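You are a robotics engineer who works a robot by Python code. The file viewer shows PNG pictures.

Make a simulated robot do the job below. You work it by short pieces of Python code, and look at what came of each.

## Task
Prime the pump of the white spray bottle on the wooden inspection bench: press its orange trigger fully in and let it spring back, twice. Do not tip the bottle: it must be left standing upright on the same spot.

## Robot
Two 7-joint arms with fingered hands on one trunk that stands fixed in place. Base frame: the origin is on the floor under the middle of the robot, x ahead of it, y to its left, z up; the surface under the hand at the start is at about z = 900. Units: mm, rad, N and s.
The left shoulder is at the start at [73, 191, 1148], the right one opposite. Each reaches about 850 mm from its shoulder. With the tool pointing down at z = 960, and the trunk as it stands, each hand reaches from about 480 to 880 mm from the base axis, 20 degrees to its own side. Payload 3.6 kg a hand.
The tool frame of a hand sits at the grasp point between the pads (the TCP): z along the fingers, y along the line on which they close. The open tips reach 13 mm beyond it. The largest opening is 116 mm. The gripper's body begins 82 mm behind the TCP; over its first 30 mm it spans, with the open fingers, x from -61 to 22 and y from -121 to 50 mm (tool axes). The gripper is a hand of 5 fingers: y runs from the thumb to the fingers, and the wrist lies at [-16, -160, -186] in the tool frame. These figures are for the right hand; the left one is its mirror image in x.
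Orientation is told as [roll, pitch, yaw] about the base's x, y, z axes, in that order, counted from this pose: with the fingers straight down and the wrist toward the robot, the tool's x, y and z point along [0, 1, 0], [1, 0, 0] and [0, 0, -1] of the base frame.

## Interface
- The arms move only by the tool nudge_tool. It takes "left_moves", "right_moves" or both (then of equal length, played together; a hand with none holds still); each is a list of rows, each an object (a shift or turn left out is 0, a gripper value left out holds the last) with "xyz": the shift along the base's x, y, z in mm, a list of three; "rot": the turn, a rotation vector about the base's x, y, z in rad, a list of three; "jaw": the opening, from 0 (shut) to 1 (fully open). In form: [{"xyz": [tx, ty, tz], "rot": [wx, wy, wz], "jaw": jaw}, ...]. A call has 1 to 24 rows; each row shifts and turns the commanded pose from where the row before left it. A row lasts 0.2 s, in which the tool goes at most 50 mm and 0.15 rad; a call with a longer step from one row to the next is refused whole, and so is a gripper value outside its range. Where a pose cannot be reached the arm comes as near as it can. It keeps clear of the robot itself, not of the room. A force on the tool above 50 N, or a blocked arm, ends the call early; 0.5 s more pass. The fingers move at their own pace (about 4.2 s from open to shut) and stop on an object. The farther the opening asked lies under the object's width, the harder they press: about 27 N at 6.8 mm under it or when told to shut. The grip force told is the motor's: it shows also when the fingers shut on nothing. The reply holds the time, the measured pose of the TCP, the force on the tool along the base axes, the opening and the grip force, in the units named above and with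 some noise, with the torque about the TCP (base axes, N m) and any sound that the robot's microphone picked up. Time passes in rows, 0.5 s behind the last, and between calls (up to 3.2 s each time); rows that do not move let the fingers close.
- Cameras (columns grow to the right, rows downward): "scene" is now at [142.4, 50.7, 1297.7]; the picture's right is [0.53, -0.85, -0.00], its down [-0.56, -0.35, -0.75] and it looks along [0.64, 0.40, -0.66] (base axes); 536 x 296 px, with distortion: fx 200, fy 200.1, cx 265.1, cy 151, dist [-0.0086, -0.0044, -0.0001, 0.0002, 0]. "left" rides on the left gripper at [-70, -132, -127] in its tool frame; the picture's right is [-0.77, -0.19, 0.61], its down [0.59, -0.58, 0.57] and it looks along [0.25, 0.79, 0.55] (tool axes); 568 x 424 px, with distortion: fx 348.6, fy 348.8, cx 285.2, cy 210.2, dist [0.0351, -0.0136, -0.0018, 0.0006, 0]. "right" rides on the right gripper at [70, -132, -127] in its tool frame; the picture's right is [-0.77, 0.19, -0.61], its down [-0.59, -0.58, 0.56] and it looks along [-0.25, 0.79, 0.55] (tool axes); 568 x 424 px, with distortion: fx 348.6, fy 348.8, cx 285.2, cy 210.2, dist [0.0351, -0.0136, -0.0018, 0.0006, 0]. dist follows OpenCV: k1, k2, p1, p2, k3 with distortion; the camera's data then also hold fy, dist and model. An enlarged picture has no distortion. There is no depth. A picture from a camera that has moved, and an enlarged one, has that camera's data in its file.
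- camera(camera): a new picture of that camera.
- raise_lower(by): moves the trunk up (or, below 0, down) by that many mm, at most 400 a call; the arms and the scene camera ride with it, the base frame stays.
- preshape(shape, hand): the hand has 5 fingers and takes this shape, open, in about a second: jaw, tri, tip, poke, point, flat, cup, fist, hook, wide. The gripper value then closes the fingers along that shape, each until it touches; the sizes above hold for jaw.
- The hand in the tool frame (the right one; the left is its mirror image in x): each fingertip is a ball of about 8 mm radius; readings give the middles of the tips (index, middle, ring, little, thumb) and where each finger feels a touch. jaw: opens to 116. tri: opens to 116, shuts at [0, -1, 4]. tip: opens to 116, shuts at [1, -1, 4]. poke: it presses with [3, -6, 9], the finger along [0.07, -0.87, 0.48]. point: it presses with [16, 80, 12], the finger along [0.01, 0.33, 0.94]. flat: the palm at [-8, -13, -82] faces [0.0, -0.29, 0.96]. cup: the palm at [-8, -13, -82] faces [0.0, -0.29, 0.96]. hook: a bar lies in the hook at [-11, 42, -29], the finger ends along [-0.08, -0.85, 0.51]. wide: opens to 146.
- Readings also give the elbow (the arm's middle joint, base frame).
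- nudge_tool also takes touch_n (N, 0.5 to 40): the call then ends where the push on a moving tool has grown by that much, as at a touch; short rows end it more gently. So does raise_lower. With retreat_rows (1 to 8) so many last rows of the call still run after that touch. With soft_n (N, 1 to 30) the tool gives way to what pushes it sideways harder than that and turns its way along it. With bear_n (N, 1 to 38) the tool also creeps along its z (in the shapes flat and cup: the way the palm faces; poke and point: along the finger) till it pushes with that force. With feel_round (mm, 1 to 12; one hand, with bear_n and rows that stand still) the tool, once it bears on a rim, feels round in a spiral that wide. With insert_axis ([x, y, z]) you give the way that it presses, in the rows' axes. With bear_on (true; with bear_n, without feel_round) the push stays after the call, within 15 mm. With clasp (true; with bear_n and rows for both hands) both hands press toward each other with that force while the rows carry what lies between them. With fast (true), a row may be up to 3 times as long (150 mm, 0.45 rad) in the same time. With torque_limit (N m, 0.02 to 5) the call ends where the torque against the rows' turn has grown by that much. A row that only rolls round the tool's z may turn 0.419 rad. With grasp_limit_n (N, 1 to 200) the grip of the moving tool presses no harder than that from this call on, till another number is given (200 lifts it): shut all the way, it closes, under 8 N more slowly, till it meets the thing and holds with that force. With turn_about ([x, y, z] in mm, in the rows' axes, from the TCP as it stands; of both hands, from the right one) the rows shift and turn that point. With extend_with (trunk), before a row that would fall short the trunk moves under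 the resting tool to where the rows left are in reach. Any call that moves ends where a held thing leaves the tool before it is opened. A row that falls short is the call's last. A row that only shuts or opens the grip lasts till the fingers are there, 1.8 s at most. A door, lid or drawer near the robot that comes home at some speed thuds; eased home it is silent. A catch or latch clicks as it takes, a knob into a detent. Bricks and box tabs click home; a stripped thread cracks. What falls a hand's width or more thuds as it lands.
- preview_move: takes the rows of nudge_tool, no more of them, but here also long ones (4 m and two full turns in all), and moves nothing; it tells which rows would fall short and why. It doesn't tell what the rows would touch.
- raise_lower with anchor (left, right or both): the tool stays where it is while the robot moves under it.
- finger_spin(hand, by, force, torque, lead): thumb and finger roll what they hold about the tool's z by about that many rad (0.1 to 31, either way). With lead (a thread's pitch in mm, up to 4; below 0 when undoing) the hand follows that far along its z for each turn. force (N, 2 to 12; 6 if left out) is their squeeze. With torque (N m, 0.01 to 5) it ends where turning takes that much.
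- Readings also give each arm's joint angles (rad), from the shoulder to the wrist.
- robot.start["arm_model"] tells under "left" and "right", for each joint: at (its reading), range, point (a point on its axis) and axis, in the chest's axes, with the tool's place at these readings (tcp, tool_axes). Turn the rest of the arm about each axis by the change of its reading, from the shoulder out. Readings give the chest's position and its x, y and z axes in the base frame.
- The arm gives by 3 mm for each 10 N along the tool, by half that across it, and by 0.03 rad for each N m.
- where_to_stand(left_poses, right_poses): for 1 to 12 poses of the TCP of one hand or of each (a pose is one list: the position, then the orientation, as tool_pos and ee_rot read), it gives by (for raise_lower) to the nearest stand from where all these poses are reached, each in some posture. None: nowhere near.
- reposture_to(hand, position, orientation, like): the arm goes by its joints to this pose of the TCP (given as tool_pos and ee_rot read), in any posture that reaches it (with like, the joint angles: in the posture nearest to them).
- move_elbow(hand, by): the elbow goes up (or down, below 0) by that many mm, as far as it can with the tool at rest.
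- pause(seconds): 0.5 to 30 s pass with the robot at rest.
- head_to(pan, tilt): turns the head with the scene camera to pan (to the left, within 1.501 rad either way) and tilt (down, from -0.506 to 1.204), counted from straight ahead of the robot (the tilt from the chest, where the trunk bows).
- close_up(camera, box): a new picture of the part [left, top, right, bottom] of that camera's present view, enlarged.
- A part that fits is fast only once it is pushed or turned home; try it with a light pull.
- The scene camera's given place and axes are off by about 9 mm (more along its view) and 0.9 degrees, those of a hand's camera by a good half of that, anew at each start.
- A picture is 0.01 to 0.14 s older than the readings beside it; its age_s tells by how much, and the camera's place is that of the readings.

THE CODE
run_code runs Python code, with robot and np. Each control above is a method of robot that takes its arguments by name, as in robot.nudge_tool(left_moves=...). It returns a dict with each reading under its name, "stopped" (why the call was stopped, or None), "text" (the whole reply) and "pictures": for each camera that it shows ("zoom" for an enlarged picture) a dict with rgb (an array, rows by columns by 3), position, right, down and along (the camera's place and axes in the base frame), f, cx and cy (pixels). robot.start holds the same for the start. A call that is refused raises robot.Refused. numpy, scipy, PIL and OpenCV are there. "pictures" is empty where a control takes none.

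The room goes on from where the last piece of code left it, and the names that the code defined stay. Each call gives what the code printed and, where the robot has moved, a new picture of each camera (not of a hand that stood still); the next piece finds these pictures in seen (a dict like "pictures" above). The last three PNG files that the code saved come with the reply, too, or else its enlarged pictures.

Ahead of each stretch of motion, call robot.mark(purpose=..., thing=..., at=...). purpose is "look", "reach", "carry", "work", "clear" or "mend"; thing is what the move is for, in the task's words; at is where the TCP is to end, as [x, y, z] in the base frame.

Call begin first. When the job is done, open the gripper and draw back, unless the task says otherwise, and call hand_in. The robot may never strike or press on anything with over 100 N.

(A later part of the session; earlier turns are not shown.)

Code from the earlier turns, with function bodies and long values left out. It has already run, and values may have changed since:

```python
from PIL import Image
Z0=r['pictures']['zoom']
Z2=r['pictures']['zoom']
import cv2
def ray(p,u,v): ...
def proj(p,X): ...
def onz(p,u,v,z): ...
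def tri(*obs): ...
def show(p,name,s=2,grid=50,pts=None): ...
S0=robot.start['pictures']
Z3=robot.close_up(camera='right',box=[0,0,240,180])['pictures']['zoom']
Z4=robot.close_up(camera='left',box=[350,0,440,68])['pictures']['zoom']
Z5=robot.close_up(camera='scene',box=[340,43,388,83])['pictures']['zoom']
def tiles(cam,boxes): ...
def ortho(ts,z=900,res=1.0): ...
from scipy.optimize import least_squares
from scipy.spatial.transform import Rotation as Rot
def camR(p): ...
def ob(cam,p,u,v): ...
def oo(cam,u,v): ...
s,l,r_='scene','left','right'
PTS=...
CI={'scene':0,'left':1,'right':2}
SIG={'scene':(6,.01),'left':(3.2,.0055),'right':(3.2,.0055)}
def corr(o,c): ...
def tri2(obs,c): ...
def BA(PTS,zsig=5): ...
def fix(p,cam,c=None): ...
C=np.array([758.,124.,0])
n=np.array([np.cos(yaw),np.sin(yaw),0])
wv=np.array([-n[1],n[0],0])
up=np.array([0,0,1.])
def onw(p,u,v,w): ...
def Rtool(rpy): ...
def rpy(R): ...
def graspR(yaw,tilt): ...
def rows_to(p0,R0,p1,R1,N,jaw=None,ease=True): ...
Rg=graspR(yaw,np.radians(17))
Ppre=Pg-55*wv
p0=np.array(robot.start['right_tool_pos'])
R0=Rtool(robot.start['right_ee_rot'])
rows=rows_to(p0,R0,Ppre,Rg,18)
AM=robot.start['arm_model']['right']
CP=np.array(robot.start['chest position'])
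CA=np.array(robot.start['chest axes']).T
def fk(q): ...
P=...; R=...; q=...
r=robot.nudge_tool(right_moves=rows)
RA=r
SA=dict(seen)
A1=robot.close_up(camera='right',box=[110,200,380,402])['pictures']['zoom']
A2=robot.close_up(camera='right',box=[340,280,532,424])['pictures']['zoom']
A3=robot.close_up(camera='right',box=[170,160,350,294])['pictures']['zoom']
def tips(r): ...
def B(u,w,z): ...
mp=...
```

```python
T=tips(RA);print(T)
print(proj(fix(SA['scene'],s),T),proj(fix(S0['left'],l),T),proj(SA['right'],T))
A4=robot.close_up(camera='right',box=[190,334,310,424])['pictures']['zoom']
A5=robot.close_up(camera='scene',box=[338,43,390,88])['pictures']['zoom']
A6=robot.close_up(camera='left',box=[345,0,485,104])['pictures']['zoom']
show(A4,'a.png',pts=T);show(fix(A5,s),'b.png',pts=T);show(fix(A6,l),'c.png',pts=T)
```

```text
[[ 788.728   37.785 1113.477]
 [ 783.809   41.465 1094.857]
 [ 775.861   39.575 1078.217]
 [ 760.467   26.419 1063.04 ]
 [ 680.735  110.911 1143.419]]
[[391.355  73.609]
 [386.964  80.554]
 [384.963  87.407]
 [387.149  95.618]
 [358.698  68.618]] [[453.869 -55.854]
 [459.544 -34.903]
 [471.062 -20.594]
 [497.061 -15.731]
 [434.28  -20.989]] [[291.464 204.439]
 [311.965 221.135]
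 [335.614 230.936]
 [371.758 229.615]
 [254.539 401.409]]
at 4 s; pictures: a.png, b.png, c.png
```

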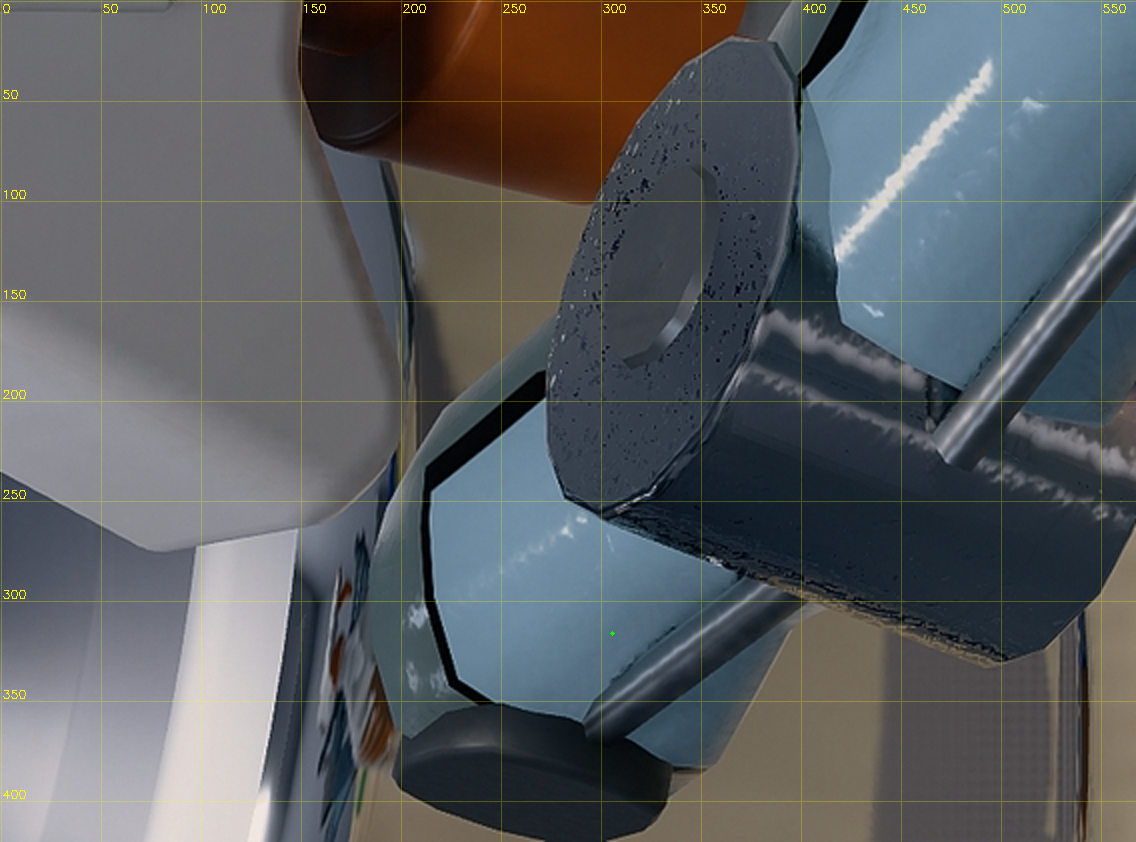

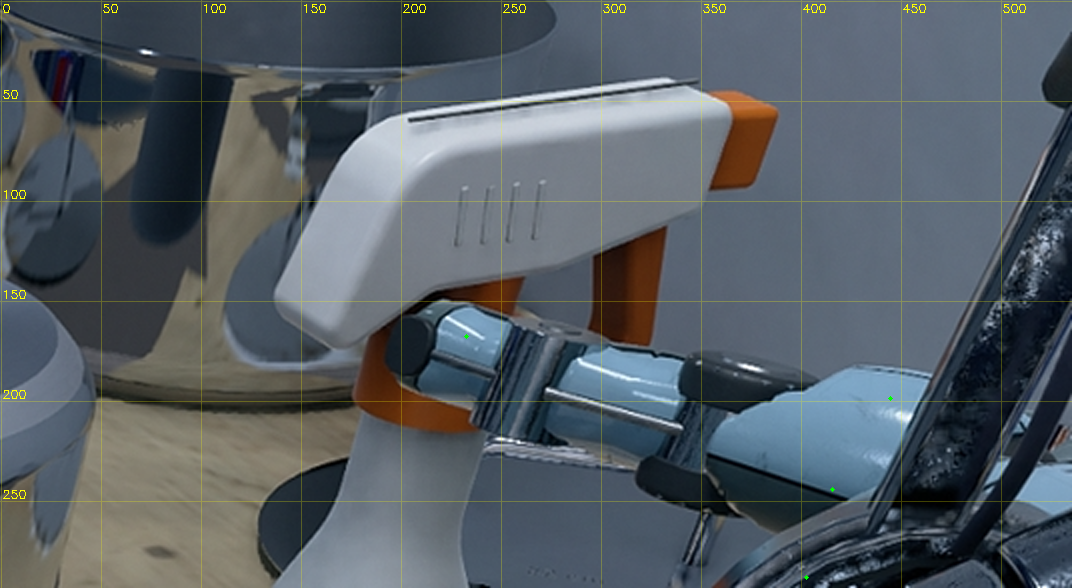

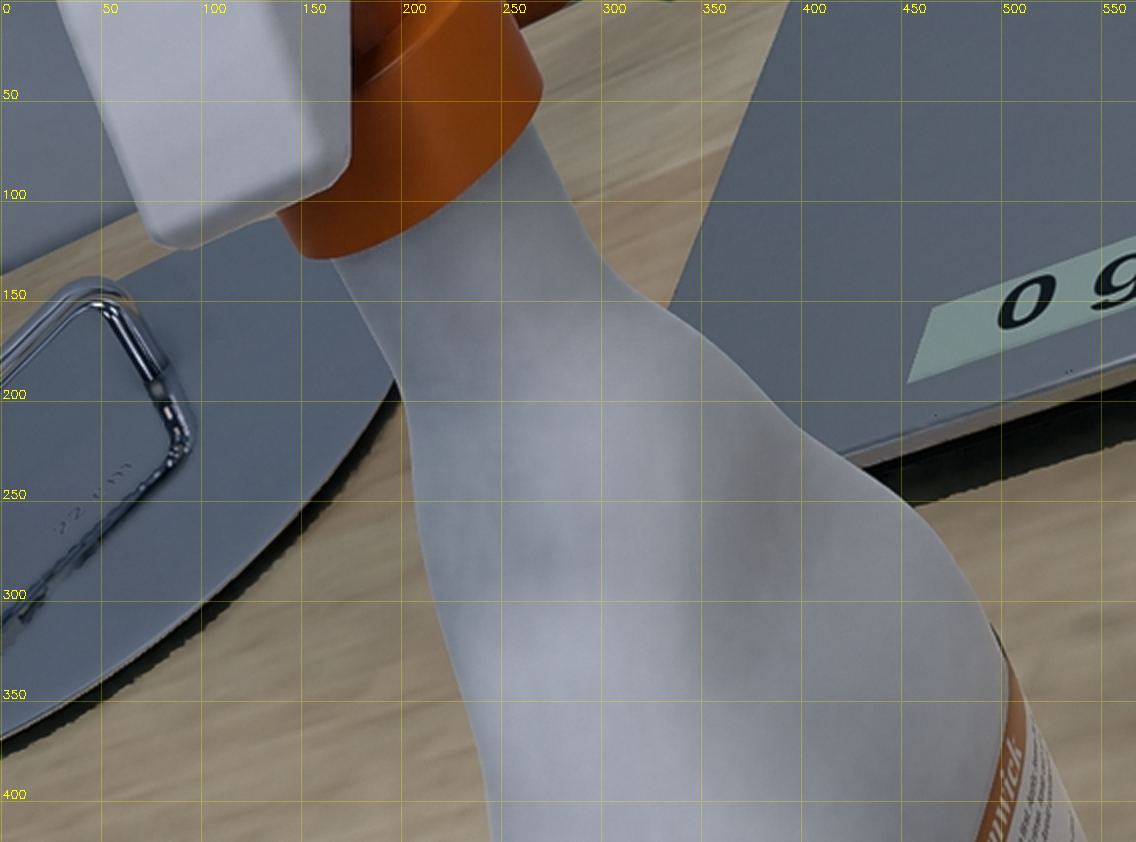

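```python
P2=[p for i,p in enumerate(PTS) if i!=len(PTS)-2]
P2.append((False,[ob(s,Z0,239,248),ob(l,Z2,413,251),ob(r_,Z3,77,112),ob(r_,A2,311.5,204)]))
for a,b in [((175.5,35.5),(168,69)),((160,51),(198,90)),((70,142.5),(343,214))]:
    P2.append((False,[ob(r_,Z3,*a),ob(r_,A2,*b)]))
HP=[((228,103),(162,278)),((272.5,100),(177,210)),((224,136),(205.5,279)),((268.5,133),(218.5,213)),((196,66),(99,313)),((360,44.5),(148,75)),((404,60),(185,35)),((390,103),(223,53)),((333,190),(303,116))]
for a,b in HP: P2.append((False,[ob(s,Z5,*a),ob(r_,A1,*b)]))
KN=[(T[0],ob(r_,A3,376,129),.8),(T[1],ob(r_,A3,441,174),.8),(T[4],ob(r_,A4,275,315),2.),(T[4],ob(s,A5,222,173),2.5)]
def BA2(PTS,KN):
    def res(x):
        c=x[:18];zt=x[18];P=x[19:].reshape(-1,3);out=[[(zt-900)/5]]
        for k,i in CI.items(): out+= [c[i*6:i*6+3]/SIG[k][0],c[i*6+3:i*6+6]/SIG[k][1]]
        for (pl,obs),X in zip(PTS,P):
            if pl: out.append([(X[2]-zt)/.2])
            for o in obs:
                p,d=corr(o,c);v=X-p;out.append(np.cross(v/np.linalg.norm(v),d)/.002)
        for X,o,sg in KN:
            p,d=corr(o,c);out.append(np.cross(X-p,d)/sg)
        return np.concatenate(out)
    x0=np.concatenate([np.zeros(18),[900]]+[tri2(o,np.zeros(18)) for _,o in PTS])
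    R=least_squares(res,x0,x_scale='jac');print(R.fun[-3*len(KN):].reshape(-1,3))
    return R.x,np.sqrt(np.diag(np.linalg.inv(R.jac.T@R.jac))),R.cost
x,sd,cost=BA2(P2,KN);CAL=x[:18];print(cost,CAL.reshape(3,6),x[18])
PP=x[19:].reshape(-1,3);print(PP[-16:],sd[-3:])
print(np.stack([(PP[-14:]-C)@n,(PP[-14:]-C)@wv,PP[-14:,2]],1))
```

```text
[[ 0.306 -0.002  0.586]
 [-0.674 -1.219 -1.183]
 [ 0.399 -0.008  0.512]
 [-0.056  0.441 -0.   ]]
14.742644410218567 [[  2.469  -2.935 -18.989   0.003   0.009  -0.005]
 [  1.789  -2.423  -2.306   0.001   0.004  -0.001]
 [  1.955   2.8     2.67    0.     -0.003  -0.001]] 897.3570849394041
[[ 715.09   137.528  982.793]
 [ 714.738  136.77   914.153]
 [ 758.613  120.699 1106.282]
 [ 750.665   87.366  936.986]
 [ 777.564   73.058  984.143]
 [ 771.35    73.911  976.561]
 [ 750.977   86.969  920.638]
 [ 739.452  124.001 1155.405]
 [ 751.523  110.987 1155.755]
 [ 741.014  122.142 1143.676]
 [ 752.684  108.847 1144.089]
 [ 742.143  138.793 1164.942]
 [ 798.031   92.247 1167.416]
 [ 795.339   75.353 1163.818]
 [ 792.477   75.206 1150.914]
 [ 786.433   82.91  1118.378]] [6.991 1.695 3.422]
[[   2.396   -2.352 1106.282]
 [  15.004  -34.217  936.986]
 [  45.245  -30.508  984.143]
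 [  39.666  -33.374  976.561]
 [  15.487  -34.362  920.638]
 [ -15.194  -10.638 1155.405]
 [   2.158  -14.375 1155.755]
 [ -12.848  -11.265 1143.676]
 [   4.336  -15.462 1144.089]
 [ -21.474    3.023 1164.942]
 [  51.004   -3.05  1167.416]
 [  58.489  -18.432 1163.818]
 [  56.229  -20.194 1150.914]
 [  46.859  -17.35  1118.378]]
at 4 s; pictures: none, as the robot has not moved
```

```python
def hd(p,a,b,z):
    A=onz(p,*a,z);Bq=onz(p,*b,z);return np.degrees(np.arctan2(*(Bq-A)[1::-1])).round(1),A.round(1),Bq.round(1)
FA1=fix(A1,r_);F5=fix(Z5,s);F4=fix(Z4,l)
print('rib tops R',hd(FA1,(162,278),(177,210),1155.5))
print('rib bots R',hd(FA1,(205.5,279),(218.5,213),1144))
print('rib tops S',hd(F5,(228,103),(272.5,100),1155.5))
print('ridge R',hd(FA1,(99,313),(148,75),1166))
print('ridge S',hd(F5,(196,66),(360,44.5),1166))
print('tail edge L',hd(F4,(222,142),(118,189),1123))
print('tail edge S',hd(F5,(152,192),(125,176),1123))
B1=robot.close_up(camera='right',box=[150,280,270,400])['pictures']['zoom']
B2=robot.close_up(camera='right',box=[160,205,290,302])['pictures']['zoom']
show(B1,'a.png');show(B2,'b.png')
```

```text
rib tops R (np.float64(-44.1), array([ 739.3,  123.9, 1155.5]), array([ 752.3,  111.3, 1155.5]))
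rib bots R (np.float64(-45.7), array([ 740.4,  121.8, 1144. ]), array([ 752.9,  108.9, 1144. ]))
rib tops S (np.float64(-45.1), array([ 738.3,  123.8, 1155.5]), array([ 751.2,  110.8, 1155.5]))
ridge R (np.float64(-33.8), array([ 739.2,  136.9, 1166. ]), array([ 803.6,   93.8, 1166. ]))
ridge S (np.float64(-35.1), array([ 737.6,  138.1, 1166. ]), array([ 802.4,   92.5, 1166. ]))
tail edge L (np.float64(45.3), array([ 730.6,  139.3, 1123. ]), array([ 743.6,  152.4, 1123. ]))
tail edge S (np.float64(47.4), array([ 730.8,  140. , 1123. ]), array([ 743.2,  153.5, 1123. ]))
at 4 s; pictures: a.png, b.png
```

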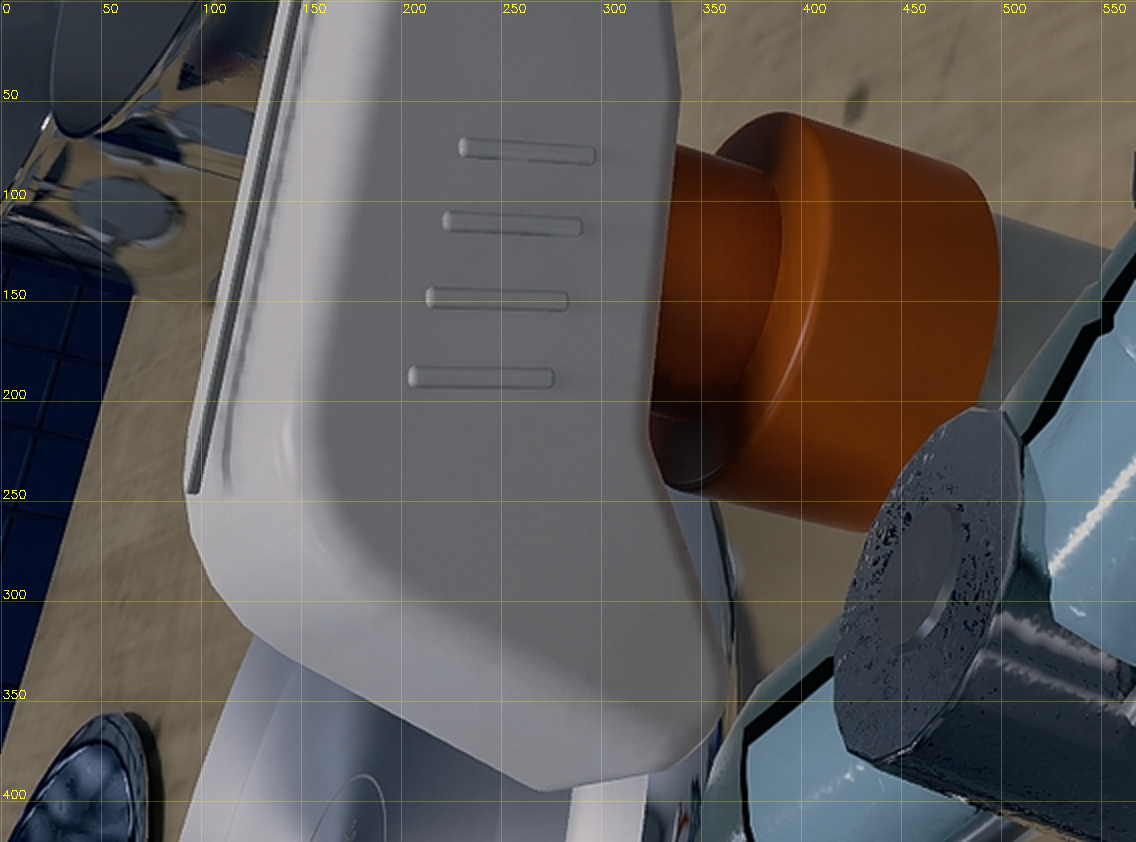

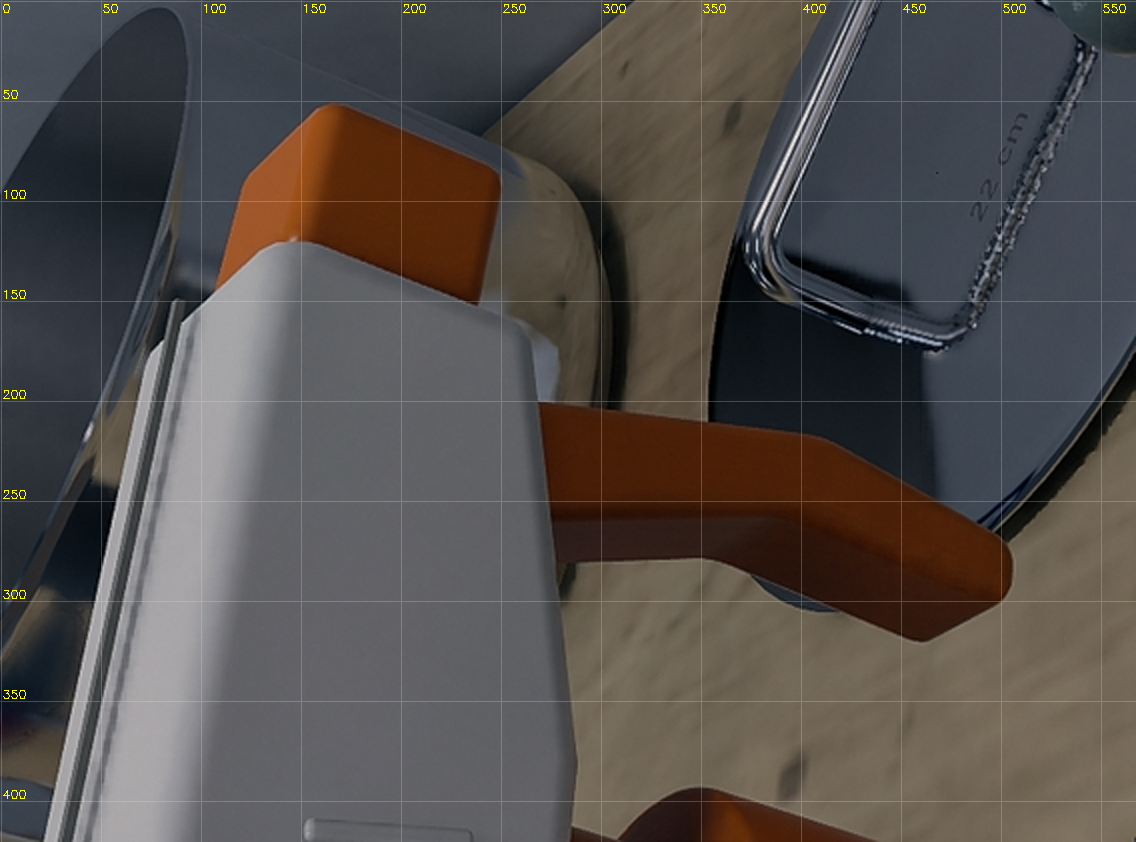

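```python
SIL=[ob(r_,B1,*a) for a in [(400,58),(470,80),(350,248),(430,264)]]+[ob(l,Z4,*a) for a in [(185,163),(199,189),(366,10),(385,52)]]+[ob(s,Z5,*a) for a in [(173,190),(166,215),(267,188),(256,220)]]
N2=len(P2)
def BA3():
    def res(x):
        c=x[:18];zt=x[18];cx,cy,yw,rc=x[19:23];P=x[23:].reshape(-1,3);out=[[(zt-900)/5]]
        nn=np.array([np.cos(yw),np.sin(yw),0]);ww=np.array([-nn[1],nn[0],0]);Q=(P-[cx,cy,0])@np.stack([nn,ww,up],1)
        for k,i in CI.items(): out+= [c[i*6:i*6+3]/(np.array([1,1,1.8])*SIG[k][0]),c[i*6+3:i*6+6]/SIG[k][1]]
        for (pl,obs),X in zip(P2,P):
            if pl: out.append([(X[2]-zt)/.2])
            for o in obs:
                p,d=corr(o,c);v=X-p;out.append(np.cross(v/np.linalg.norm(v),d)/.0015)
        for X,o,sg in KN:
            p,d=corr(o,c);out.append(np.cross(X-p,d)/sg)
        for o in SIL:
            p,d=corr(o,c);m=np.cross(d,up);m/=np.linalg.norm(m);out.append([(abs(m@(np.array([cx,cy,0])-p))-rc)/.4])
        out+=[Q[-5:-3,1]/.5,Q[-14,:2]/.5,(Q[-9:-5,1]-Q[-9:-5,1].mean())/.3,[(Q[-9,2]-Q[-8,2])/.1,(Q[-7,2]-Q[-6,2])/.1],
              [(Q[-16,1]-Q[-12,1])/1,(Q[-16,2]-Q[-12,2])/.3],(Q[-16,:2]-Q[-15,:2])/.3]
        return np.concatenate(out)
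    R=least_squares(res,np.concatenate([x[:19],[758,121,-.785,16],x[19:]]),x_scale='jac')
    return R,np.linalg.inv(R.jac.T@R.jac)
R3,cov=BA3();x3=R3.x;CAL=x3[:18];print(R3.cost,CAL.reshape(3,6),x3[18:23],np.sqrt(np.diag(cov))[18:23])
C=np.array([x3[19],x3[20],0]);yaw=x3[21];n=np.array([np.cos(yaw),np.sin(yaw),0]);wv=np.array([-n[1],n[0],0]);MB=np.stack([n,wv,up],1)
print(np.degrees(yaw));print((x3[23:].reshape(-1,3)[-16:]-C)@MB)
FB1,FB2,F5,F4=fix(B1,r_),fix(B2,r_),fix(Z5,s),fix(Z4,l)
for w in (-6,-7,-8):
  print('w',w)
  for nm,u,v,sg in [('top front',270,201,1),('knee front',410,218,1),('bot front',503,272,1),('bot back R',502,298,1),('bot back L',460,321,-1),('knee back R',388,257,1),('knee back L',357,279,-1),('top back R',278,259,1),('top back L',280,281,-1)]:
    print(nm,onw(FB2,u,v,w*sg))
for nm,p,u,v,w in [('tail R',FB1,350,372,-11),('tail L',FB1,270,395,11),('back L upper',FB1,125,315,11),('top L',FB1,95,265,11),('tail R',F4,222,142,-10),('tail L',F4,105,189,10),('backL',F4,20,10,12),('backL',F4,85,172,12),('backL S',F5,122,165,12),('backL S',F5,163,85,12)]: print(nm,onw(p,u,v,w))
print((T-C)@MB)
```

```text
15.599823756421204 [[  3.027  -2.742 -22.015   0.002   0.006  -0.005]
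 [  1.714  -2.948  -4.875  -0.002   0.002   0.001]
 [  1.775   2.736   2.133  -0.001  -0.003  -0.002]] [896.937 759.187 120.631  -0.784  16.482] [2.893 3.06  1.027 0.016 0.158]
-44.9262505294413
[[ -43.971  -20.014  983.183]
 [ -43.927  -20.069  914.046]
 [   0.01    -0.086 1106.352]
 [  17.188  -29.589  936.461]
 [  46.642  -20.106  983.185]
 [  41.509  -24.16   975.827]
 [  17.756  -29.47   919.834]
 [ -17.232  -13.095 1156.218]
 [   0.679  -13.077 1156.222]
 [ -14.743  -13.07  1144.38 ]
 [   3.274  -13.112 1144.376]
 [ -25.524   -0.003 1165.401]
 [  42.851    0.062 1169.745]
 [  55.735   -8.71  1164.751]
 [  54.082  -10.458 1151.827]
 [  45.028   -8.371 1119.016]]
w -6
top front [  40.    -6.  1142.5]
knee front [  46.5   -6.  1117.9]
bot front [  43.6   -6.  1099. ]
bot back R [  39.    -6.  1098.7]
bot back L [  38.8    6.  1098.7]
knee back R [  38.4   -6.  1120.9]
knee back L [  39.3    6.  1119.4]
top back R [  31.4   -6.  1139.4]
top back L [  34.2    6.  1132.9]
w -7
top front [  39.4   -7.  1142.9]
knee front [  45.9   -7.  1118.5]
bot front [  43.    -7.  1099.6]
bot back R [  38.4   -7.  1099.4]
bot back L [  39.3    7.  1098.1]
knee back R [  37.8   -7.  1121.5]
knee back L [  39.9    7.  1118.9]
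top back R [  30.9   -7.  1139.9]
top back L [  34.8    7.  1132.4]
w -8
top front [  38.9   -8.  1143.4]
knee front [  45.3   -8.  1119.1]
bot front [  42.4   -8.  1100.3]
bot back R [  37.9   -8.  1100.1]
bot back L [  39.8    8.  1097.5]
knee back R [  37.3   -8.  1122.1]
knee back L [  40.4    8.  1118.3]
top back R [  30.3   -8.  1140.3]
top back L [  35.3    8.  1131.9]
tail R [ -37.7  -11.  1125.7]
tail L [ -39.5   11.  1127.7]
back L upper [ -32.    11.  1154.7]
top L [ -25.9   11.  1161.4]
tail R [ -38.1  -10.  1125.6]
tail L [ -38.4   10.  1126.6]
backL [ -31.4   12.  1154.2]
backL [ -37.6   12.  1130. ]
backL S [ -37.3   12.  1127.7]
backL S [ -28.7   12.  1156.1]
[[  79.421  -37.794 1113.477]
 [  73.34   -38.663 1094.857]
 [  69.047  -45.614 1078.217]
 [  67.438  -65.799 1063.04 ]
 [ -48.681  -62.285 1143.419]]
at 4 s; pictures: none, as the robot has not moved
```

```python
def brief(r):
    print({k:v for k,v in r.items() if (k.startswith('right') and k not in('right_joint angles','right_elbow','right_shape') and 'allow' not in k) or k in('t','stopped') or 'sound' in k})
    print(((tips(r)-C)@MB).round(1).tolist())
Pc,Rc=Ppre.copy(),Rg.copy()
R1=graspR(yaw,np.radians(14));P1=B(4.9,-4.3,1126.4)
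rows=rows_to(Pc,Rc,P1,R1,9)
for q,j in zip(rows[-3:],(112,108,104)): q['jaw']=j/116
robot.mark(purpose='reach',thing='orange trigger of the white spray bottle',at=P1.tolist())
r=robot.nudge_tool(right_moves=rows);Pc,Rc=P1,R1;RB=r;brief(r)
D1=robot.close_up(camera='right',box=[190,160,390,310])['pictures']['zoom']
D2=robot.close_up(camera='right',box=[160,245,400,424])['pictures']['zoom']
D3=robot.close_up(camera='scene',box=[338,43,390,88])['pictures']['zoom']
mp=[B(-25.5,0,1165.4),B(42.85,0,1169.7),B(46.5,-6,1117.9),B(43.6,-6,1099),B(38.8,6,1098.7),B(-17.2,-13.1,1156.2),B(3.27,-13.1,1144.4)]+list(tips(r))
show(fix(D1,r_),'a.png',pts=mp);show(fix(D2,r_),'b.png',pts=mp);show(fix(D3,s),'c.png',pts=mp)
```

```text
{'stopped': None, 't': 6.6, 'right_tool_pos': [760.3, 113.6, 1126.8], 'right_ee_rot': [1.574, 0.242, -0.779], 'right_wrist_force': [-0.3, 0.9, 0.4], 'right_ft_torque': [-0.03, 0.01, -0.03], 'right_grip_width': 102.0, 'right_grip_force': 0.1, 'right_fingertips': [[8.6, 58.2, 5.5], [-9.5, 59.7, 5.3], [-27.9, 61.0, 0.0], [-43.5, 63.0, -17.0], [-0.7, -59.0, 4.6]]}
[[64.3, 1.6, 1121.2], [61.4, 1.4, 1103.3], [58.3, -3.8, 1085.1], [56.6, -20.8, 1069.4], [-51.7, 0.1, 1140.3]]
at 7 s; pictures: scene, right, a.png, b.png, c.png
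```

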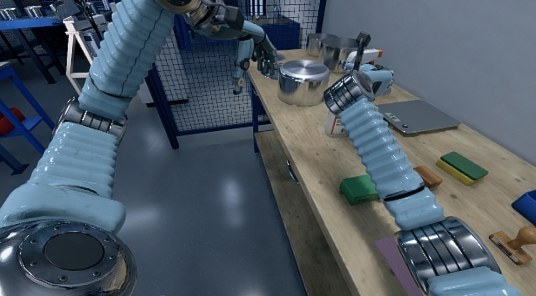

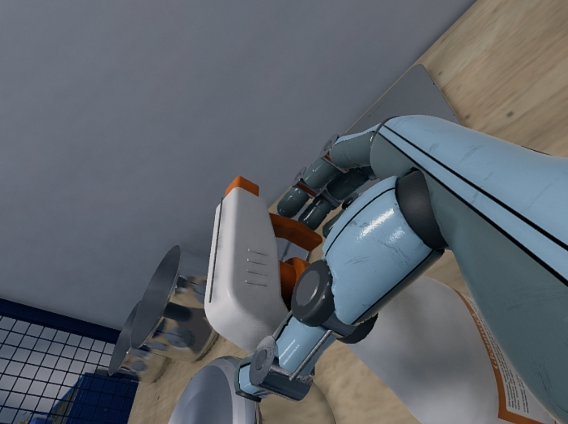

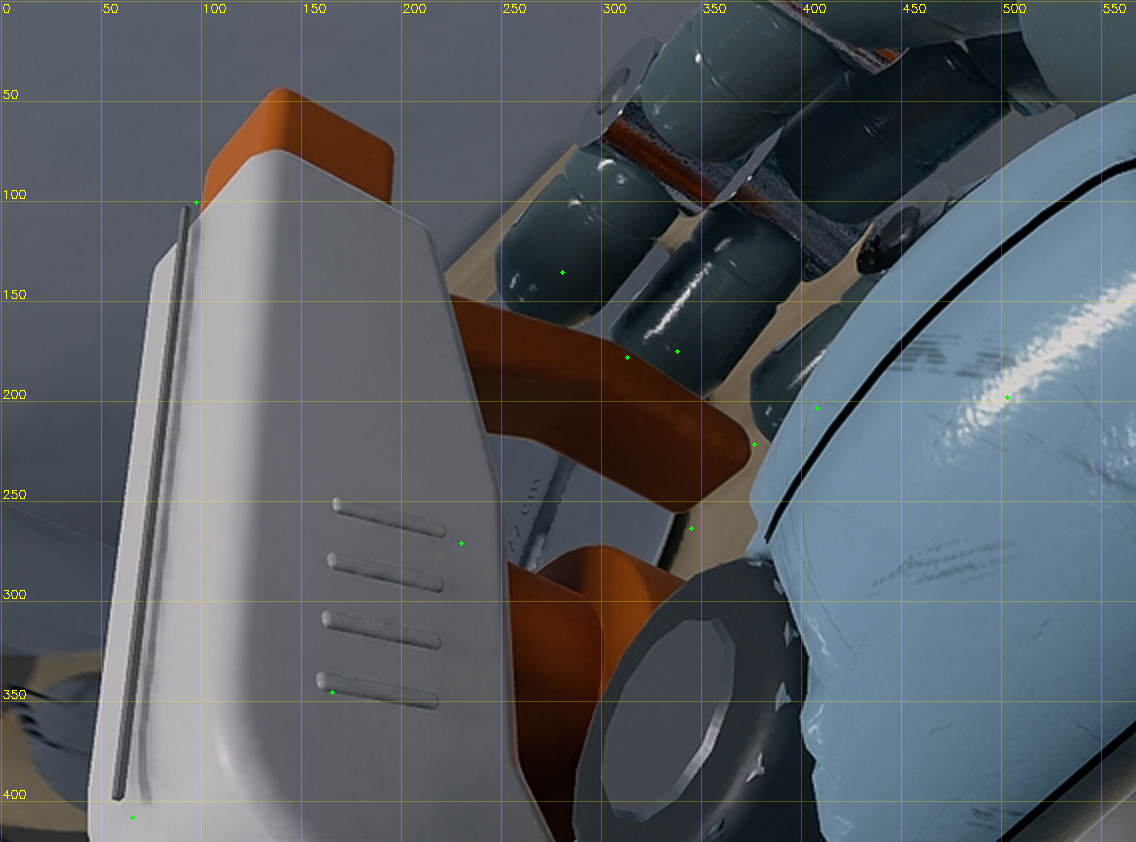

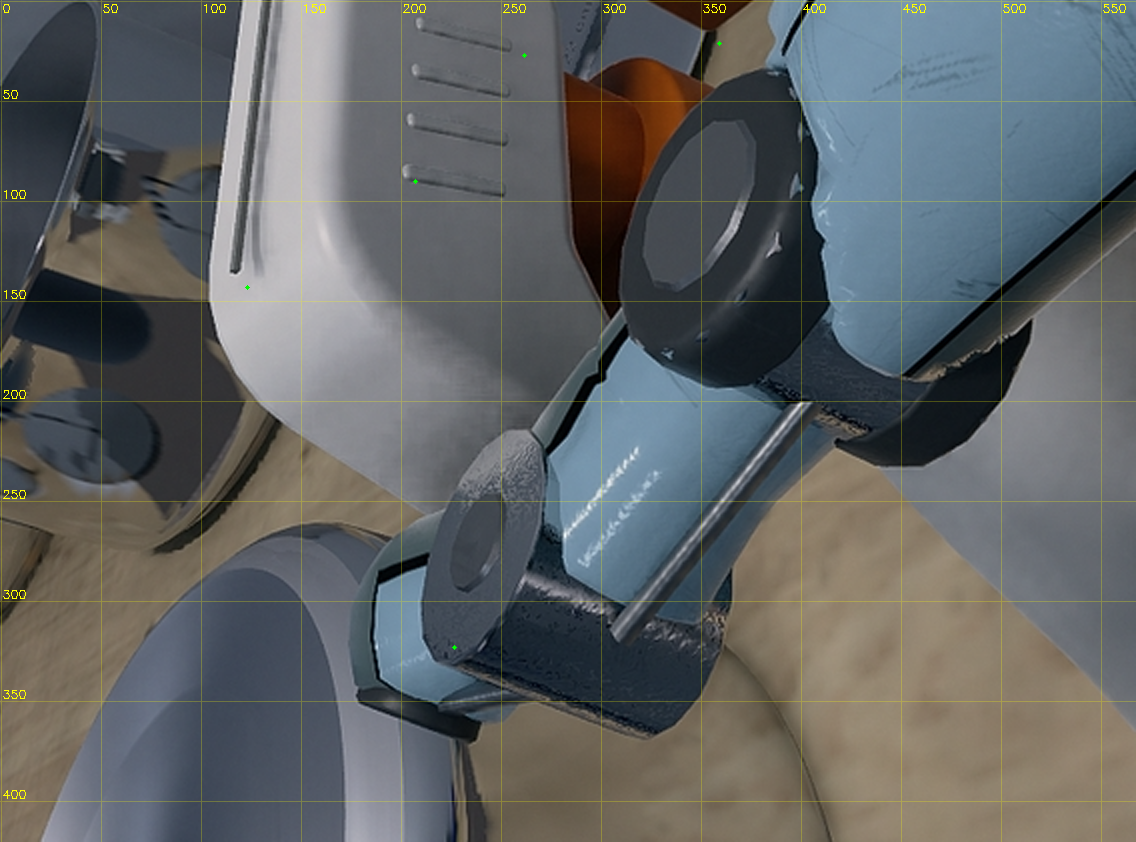

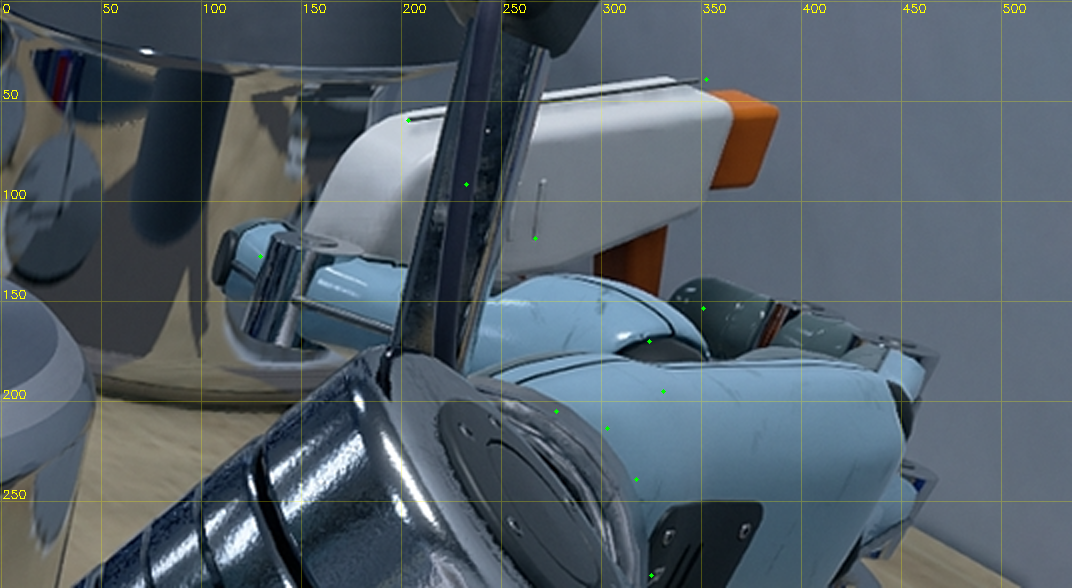

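```python
FD1=fix(D1,r_);FA1=fix(A1,r_);FB2=fix(B2,r_)
prs=[('rib1 top',(FA1,162,278),(157.5,339)),('rib4 top',(FA1,177,210),(165,251)),('rib1 bot',(FA1,205.5,279),(218,351.5)),('rib4 bot',(FA1,218.5,213),(222,265)),('ridge back',(FA1,99,313),(59,399)),('ridge front',(FB2,88,149),(92,102)),('noz TR',(FA1,185,35),(141,43.5)),('noz BR',(FA1,223,53),(195,73)),('knee front',(FB2,410,218),(305,170)),('bot back L',(FB2,460,321),(340,256)),('knee back L',(FB2,357,279),(267,220)),('bot front R',(FB2,503,272),(372,215))]
for nm,a,b in prs:
    X,e=tri(a,(FD1,*b));print(nm,((X-C)@MB).round(1),e)
D4=robot.close_up(camera='left',box=[320,0,440,90])['pictures']['zoom']
D5=robot.close_up(camera='right',box=[376,280,568,424])['pictures']['zoom']
show(fix(D4,l),'a.png',pts=list(tips(RB))+[B(-38.4,10,1126.6),B(-38.1,-10,1125.6)]);show(fix(D5,r_),'b.png',pts=x3[23:].reshape(-1,3)[-13:-9])
```

```text
rib1 top [ -17.1  -13.7 1157.2] [0.8, 0.8]
rib4 top [   0.7  -13.4 1157.3] [0.9, 0.9]
rib1 bot [ -14.6  -13.3 1145.4] [0.9, 0.9]
rib4 bot [   3.4  -13.5 1145.4] [0.9, 0.9]
ridge back [ -25.8   -2.  1166.8] [0.8, 0.8]
ridge front [  39.3   -2.1 1171. ] [0.8, 0.8]
noz TR [  56.2   -8.1 1165.2] [0.8, 0.8]
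noz BR [  54.8   -9.3 1152.2] [0.7, 0.7]
knee front [  45.8   -7.5 1120.1] [1.2, 1.2]
bot back L [  37.7    3.5 1101.3] [1.0, 1.0]
knee back L [  38.9    4.9 1121.3] [1.2, 1.2]
bot front R [  42.9   -7.6 1100.9] [0.9, 0.9]
at 7 s; pictures: a.png, b.png
```

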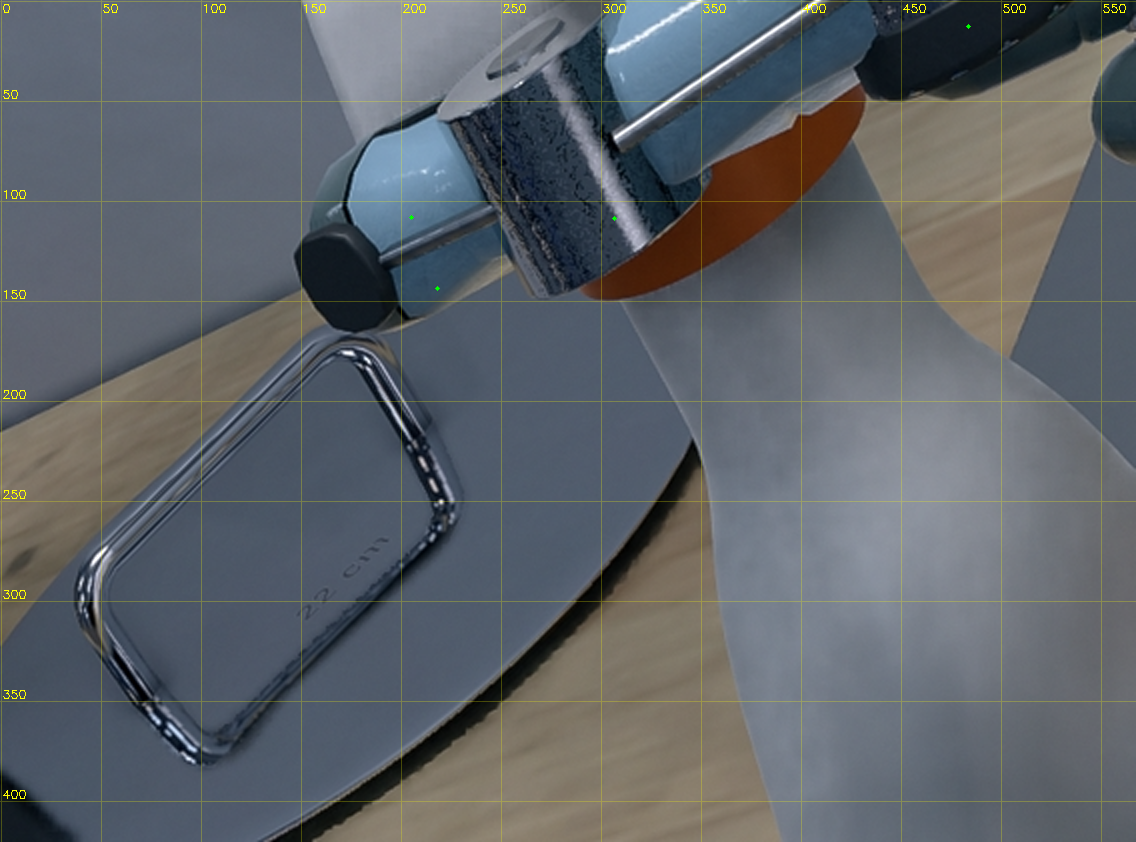

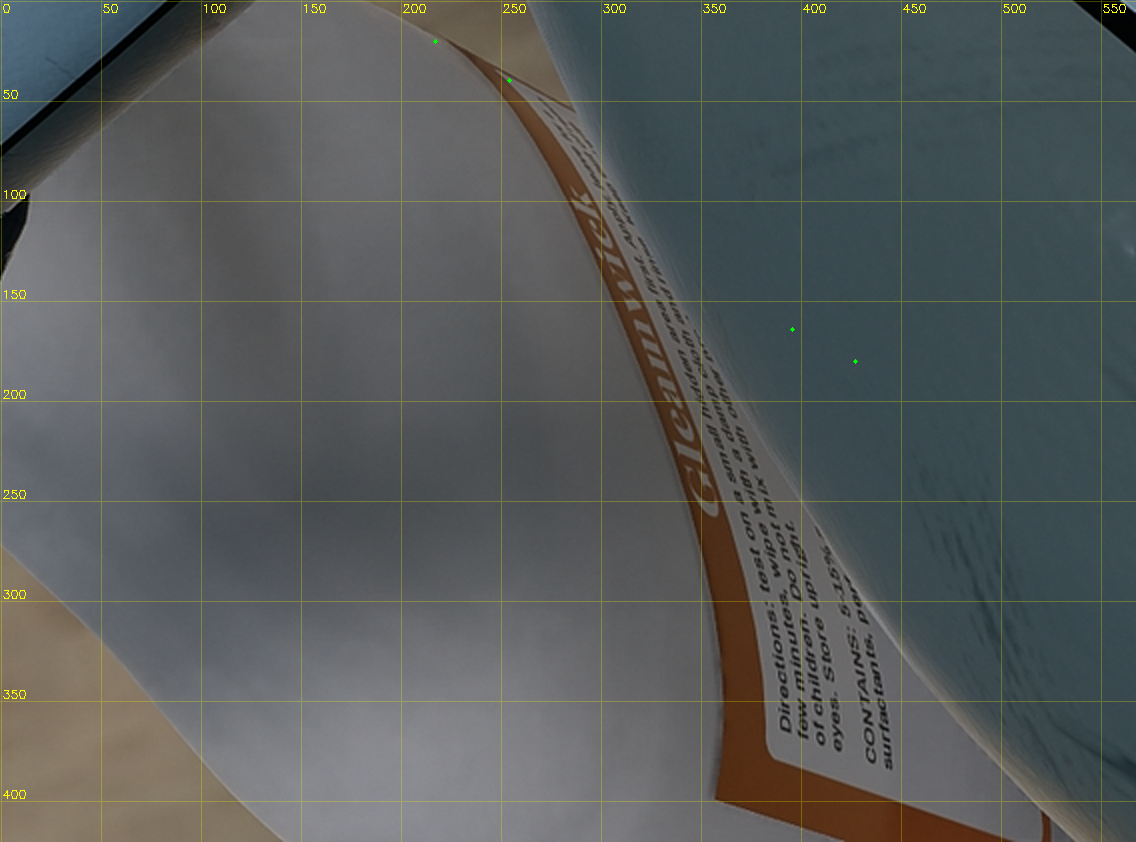

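```python
REF_L=robot.close_up(camera='left',box=[320,0,560,190])['pictures']['zoom']
d=-1.0*wv+1.0*up
rows=[{'xyz':(d/5).tolist(),'jaw':j/116} for j in (100,96,92,88.5,85)]+[{},{}]
robot.mark(purpose='work',thing='orange trigger of the white spray bottle',at=(Pc+d).tolist())
r=robot.nudge_tool(right_moves=rows);Pc=Pc+d;print(r['text'][r['text'].find('right_tool_pos'):]);brief(r)
def look(r):
    a=robot.close_up(camera='right',box=[190,160,390,310])['pictures']['zoom']
    b=robot.close_up(camera='left',box=[320,0,560,190])['pictures']['zoom']
    show(fix(a,r_),'a.png',pts=list(tips(r)))
    g=lambda p:cv2.cvtColor(np.ascontiguousarray(p['rgb']),cv2.COLOR_RGB2GRAY)
    Image.fromarray(np.concatenate([b['rgb'],np.stack([g(REF_L),g(b),g(b)],-1)],1)).save('b.png')
    return a,b
E1=look(r)
```

```text
right_tool_pos: [759.8, 114.4, 1127.8]
right_ee_rot: [1.574, 0.242, -0.778]
right_wrist_force: [-2.4, 0.5, 1.4]
right_mean force: [-1.53, 0.7, 1.85]
right_ft_torque: [0.04, 0.03, 0.03]
right_grip_width: 89.7
right_grip_force: 13.3
right_shape: jaw
right_fingertips: [[9.8, 50.1, 5.2], [-8.9, 53.2, 3.9], [-26.7, 48.2, -0.8], [-44.9, 49.9, -15.8], [0.0, -52.6, 5.1]]
right_touch: [[6.4, 45.2, 4.5], [-10.2, 47.1, 4.5], -, -, [1.9, -40.5, -4.7]]
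right_joint angles: [1.255, 0.014, -0.492, 1.255, -0.414, -1.192, 2.644]
right_elbow: [352.0, -112.4, 1024.1]
right joints allow a turn about the tool's z of: [1.571, -0.873]
trunk travel left (down, up): [-338.0, 424.0]
chest position: [36.9, 0.4, 1146.1]
chest axes: [[0.9922, 0.0, -0.1248], [0.0, 1.0, -0.0005], [0.1248, 0.0005, 0.9922]]
head pan, tilt: [0.555, 0.723]
{'stopped': None, 't': 9.3, 'right_tool_pos': [759.8, 114.4, 1127.8], 'right_ee_rot': [1.574, 0.242, -0.778], 'right_wrist_force': [-2.4, 0.5, 1.4], 'right_mean force': [-1.53, 0.7, 1.85], 'right_ft_torque': [0.04, 0.03, 0.03], 'right_grip_width': 89.7, 'right_grip_force': 13.3, 'right_fingertips': [[9.8, 50.1, 5.2], [-8.9, 53.2, 3.9], [-26.7, 48.2, -0.8], [-44.9, 49.9, -15.8], [0.0, -52.6, 5.1]], 'right_touch': [[6.4, 45.2, 4.5], [-10.2, 47.1, 4.5], None, None, [1.9, -40.5, -4.7]]}
[[55.8, 1.5, 1125.3], [54.3, 0.3, 1106.4], [45.2, -4.4, 1090.3], [42.6, -19.4, 1072.2], [-46.3, 0.8, 1140.4]]
at 9 s; pictures: scene, right, a.png, b.png
```

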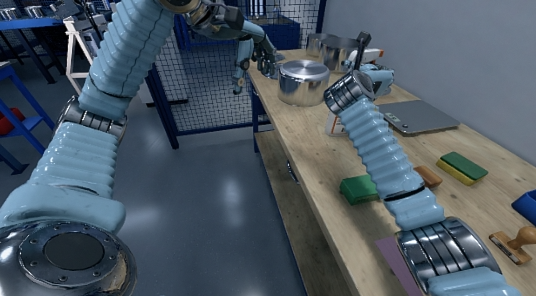

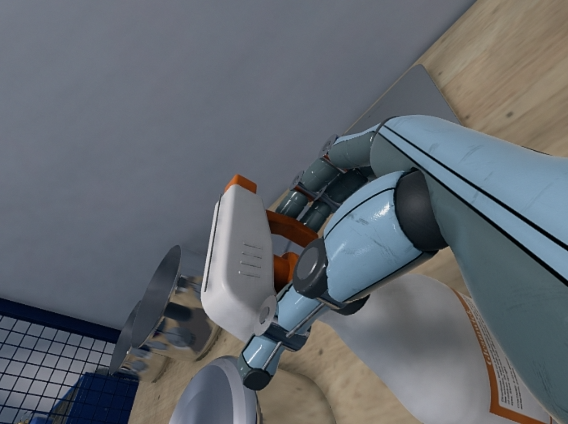

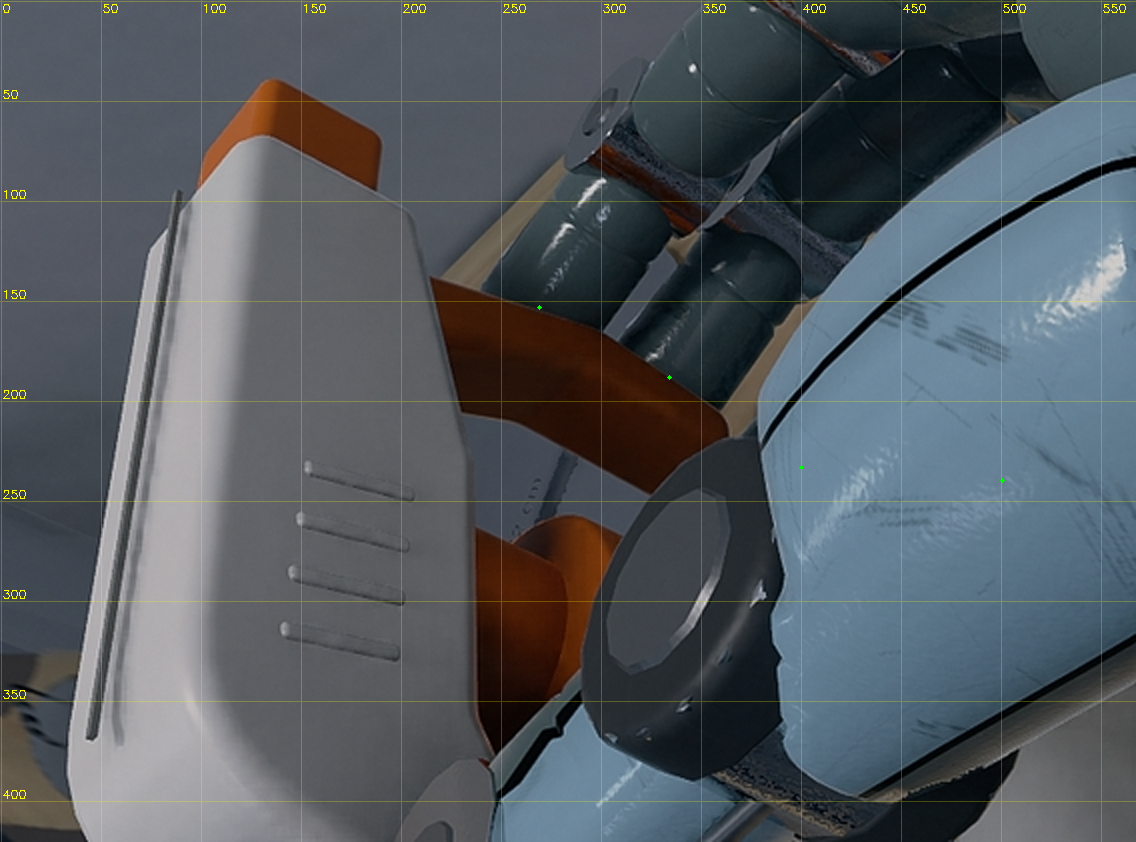

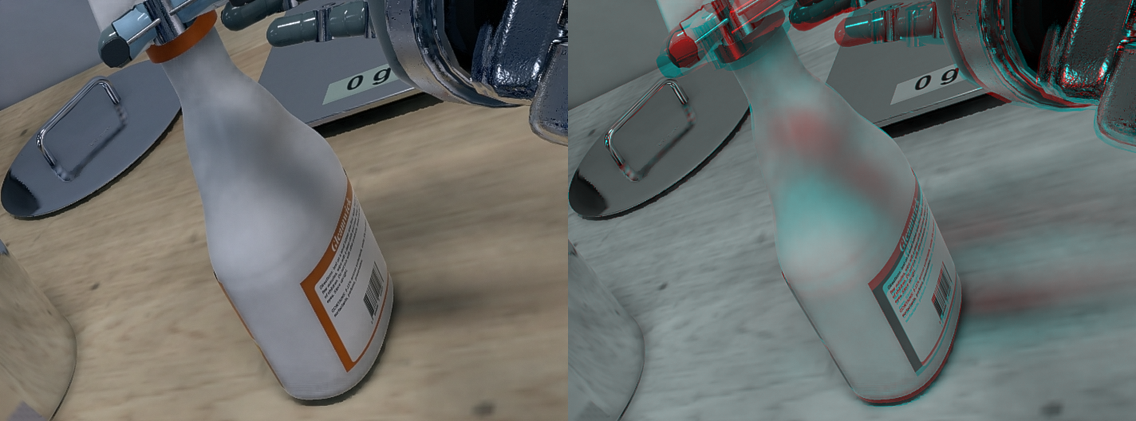

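```python
HM=np.array([onw(FD1,*a) for a in [(59,399,-1.5),(92,102,-1.5),(157.5,339,-14),(165,251,-14),(218,351.5,-14),(222,265,-14),(141,43.5,-8.5),(195,73,-9)]]+[onw(fix(D5,r_),357,399,-20.5)])
print(HM)
def pose(obs):
    def f(x):
        X=C+(Rot.from_rotvec(x[3:]).apply(HM-[0,0,897])+[0,0,897]+x[:3])@MB.T
        out=[]
        for i,p,u,v in obs: out.append((proj(p,X[i])[0]-[u,v])/1.)
        return np.concatenate(out+[x[:3]/[5,5,2],x[3:]/[.03,.03,.2]])
    R=least_squares(f,np.zeros(6));print('base shift',R.x[:3],'rot deg',np.degrees(R.x[3:]),'cost',R.cost);return R.x
def toB(x,X):
    return Rot.from_rotvec(x[3:]).inv().apply((np.array(X)-C)@MB-x[:3]-[0,0,897])+[0,0,897]
def onwB(x,p,u,v,w):
    o,d=ray(p,u,v);a=toB(x,o);b=toB(x,o+d)-a;return (a+b*(w-a[1])/b[1]).round(1)
FE=fix(E1[0],r_);FF=fix(seen['right'],r_)
xb=pose([(0,FE,45.5,368.5),(1,FE,88,95),(2,FE,140,314),(3,FE,151,233),(4,FE,199,327),(5,FE,206,247),(6,FE,136,39),(7,FE,189,68),(8,FF,490.5,412.5)])
print('rest',onw(FD1,305,170,-7.5),onw(FD1,372,215,-7.5),onw(FD1,267,220,4.5))
print('now',onwB(xb,FE,297,165,-7.5),onwB(xb,FE,362,209,-7.5),onwB(xb,FE,257,210,4.5))
def touches(r): return np.array([np.array(r['right_tool_pos'])+Rtool(r['right_ee_rot'])@t for t in r['right_touch'] if t is not None])
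print(toB(xb,tips(r)));print(toB(xb,touches(r)))
a=robot.close_up(camera='right',box=[190,270,370,404])['pictures']['zoom'];show(fix(a,r_),'a.png',pts=list(tips(r))+list(touches(r)))
a=robot.close_up(camera='left',box=[345,0,445,75])['pictures']['zoom'];show(fix(a,l),'b.png',pts=list(tips(r))+list(touches(r)))
a=robot.close_up(camera='scene',box=[338,43,390,88])['pictures']['zoom'];show(fix(a,s),'c.png',pts=list(tips(r))+list(touches(r)))
```

```text
[[ -25.3   -1.5 1167.5]
 [  40.    -1.5 1171.5]
 [ -17.3  -14.  1158.3]
 [   0.3  -14.  1158.5]
 [ -14.9  -14.  1146.8]
 [   2.9  -14.  1146.8]
 [  55.7   -8.5 1166.2]
 [  55.3   -9.  1152.8]
 [ -42.9  -20.5  986. ]]
base shift [-1.146 -0.483  1.371] rot deg [-1.108  1.621  0.009] cost 1.9453525059928127
rest [  45.9   -7.5 1121.5] [  43.    -7.5 1101.9] [  38.6    4.5 1122.9]
now [  45.2   -7.5 1121.1] [  42.4   -7.5 1101.8] [  38.5    4.5 1123.5]
[[  50.5     -2.427 1125.469]
 [  49.57    -3.309 1106.512]
 [  40.934   -7.692 1090.076]
 [  38.818  -22.296 1071.599]
 [ -51.94    -3.367 1137.657]]
[[  44.994   -3.106 1123.17 ]
 [  43.33    -2.745 1106.548]
 [ -39.658  -13.081 1136.731]]
at 10 s; pictures: a.png, b.png, c.png
```

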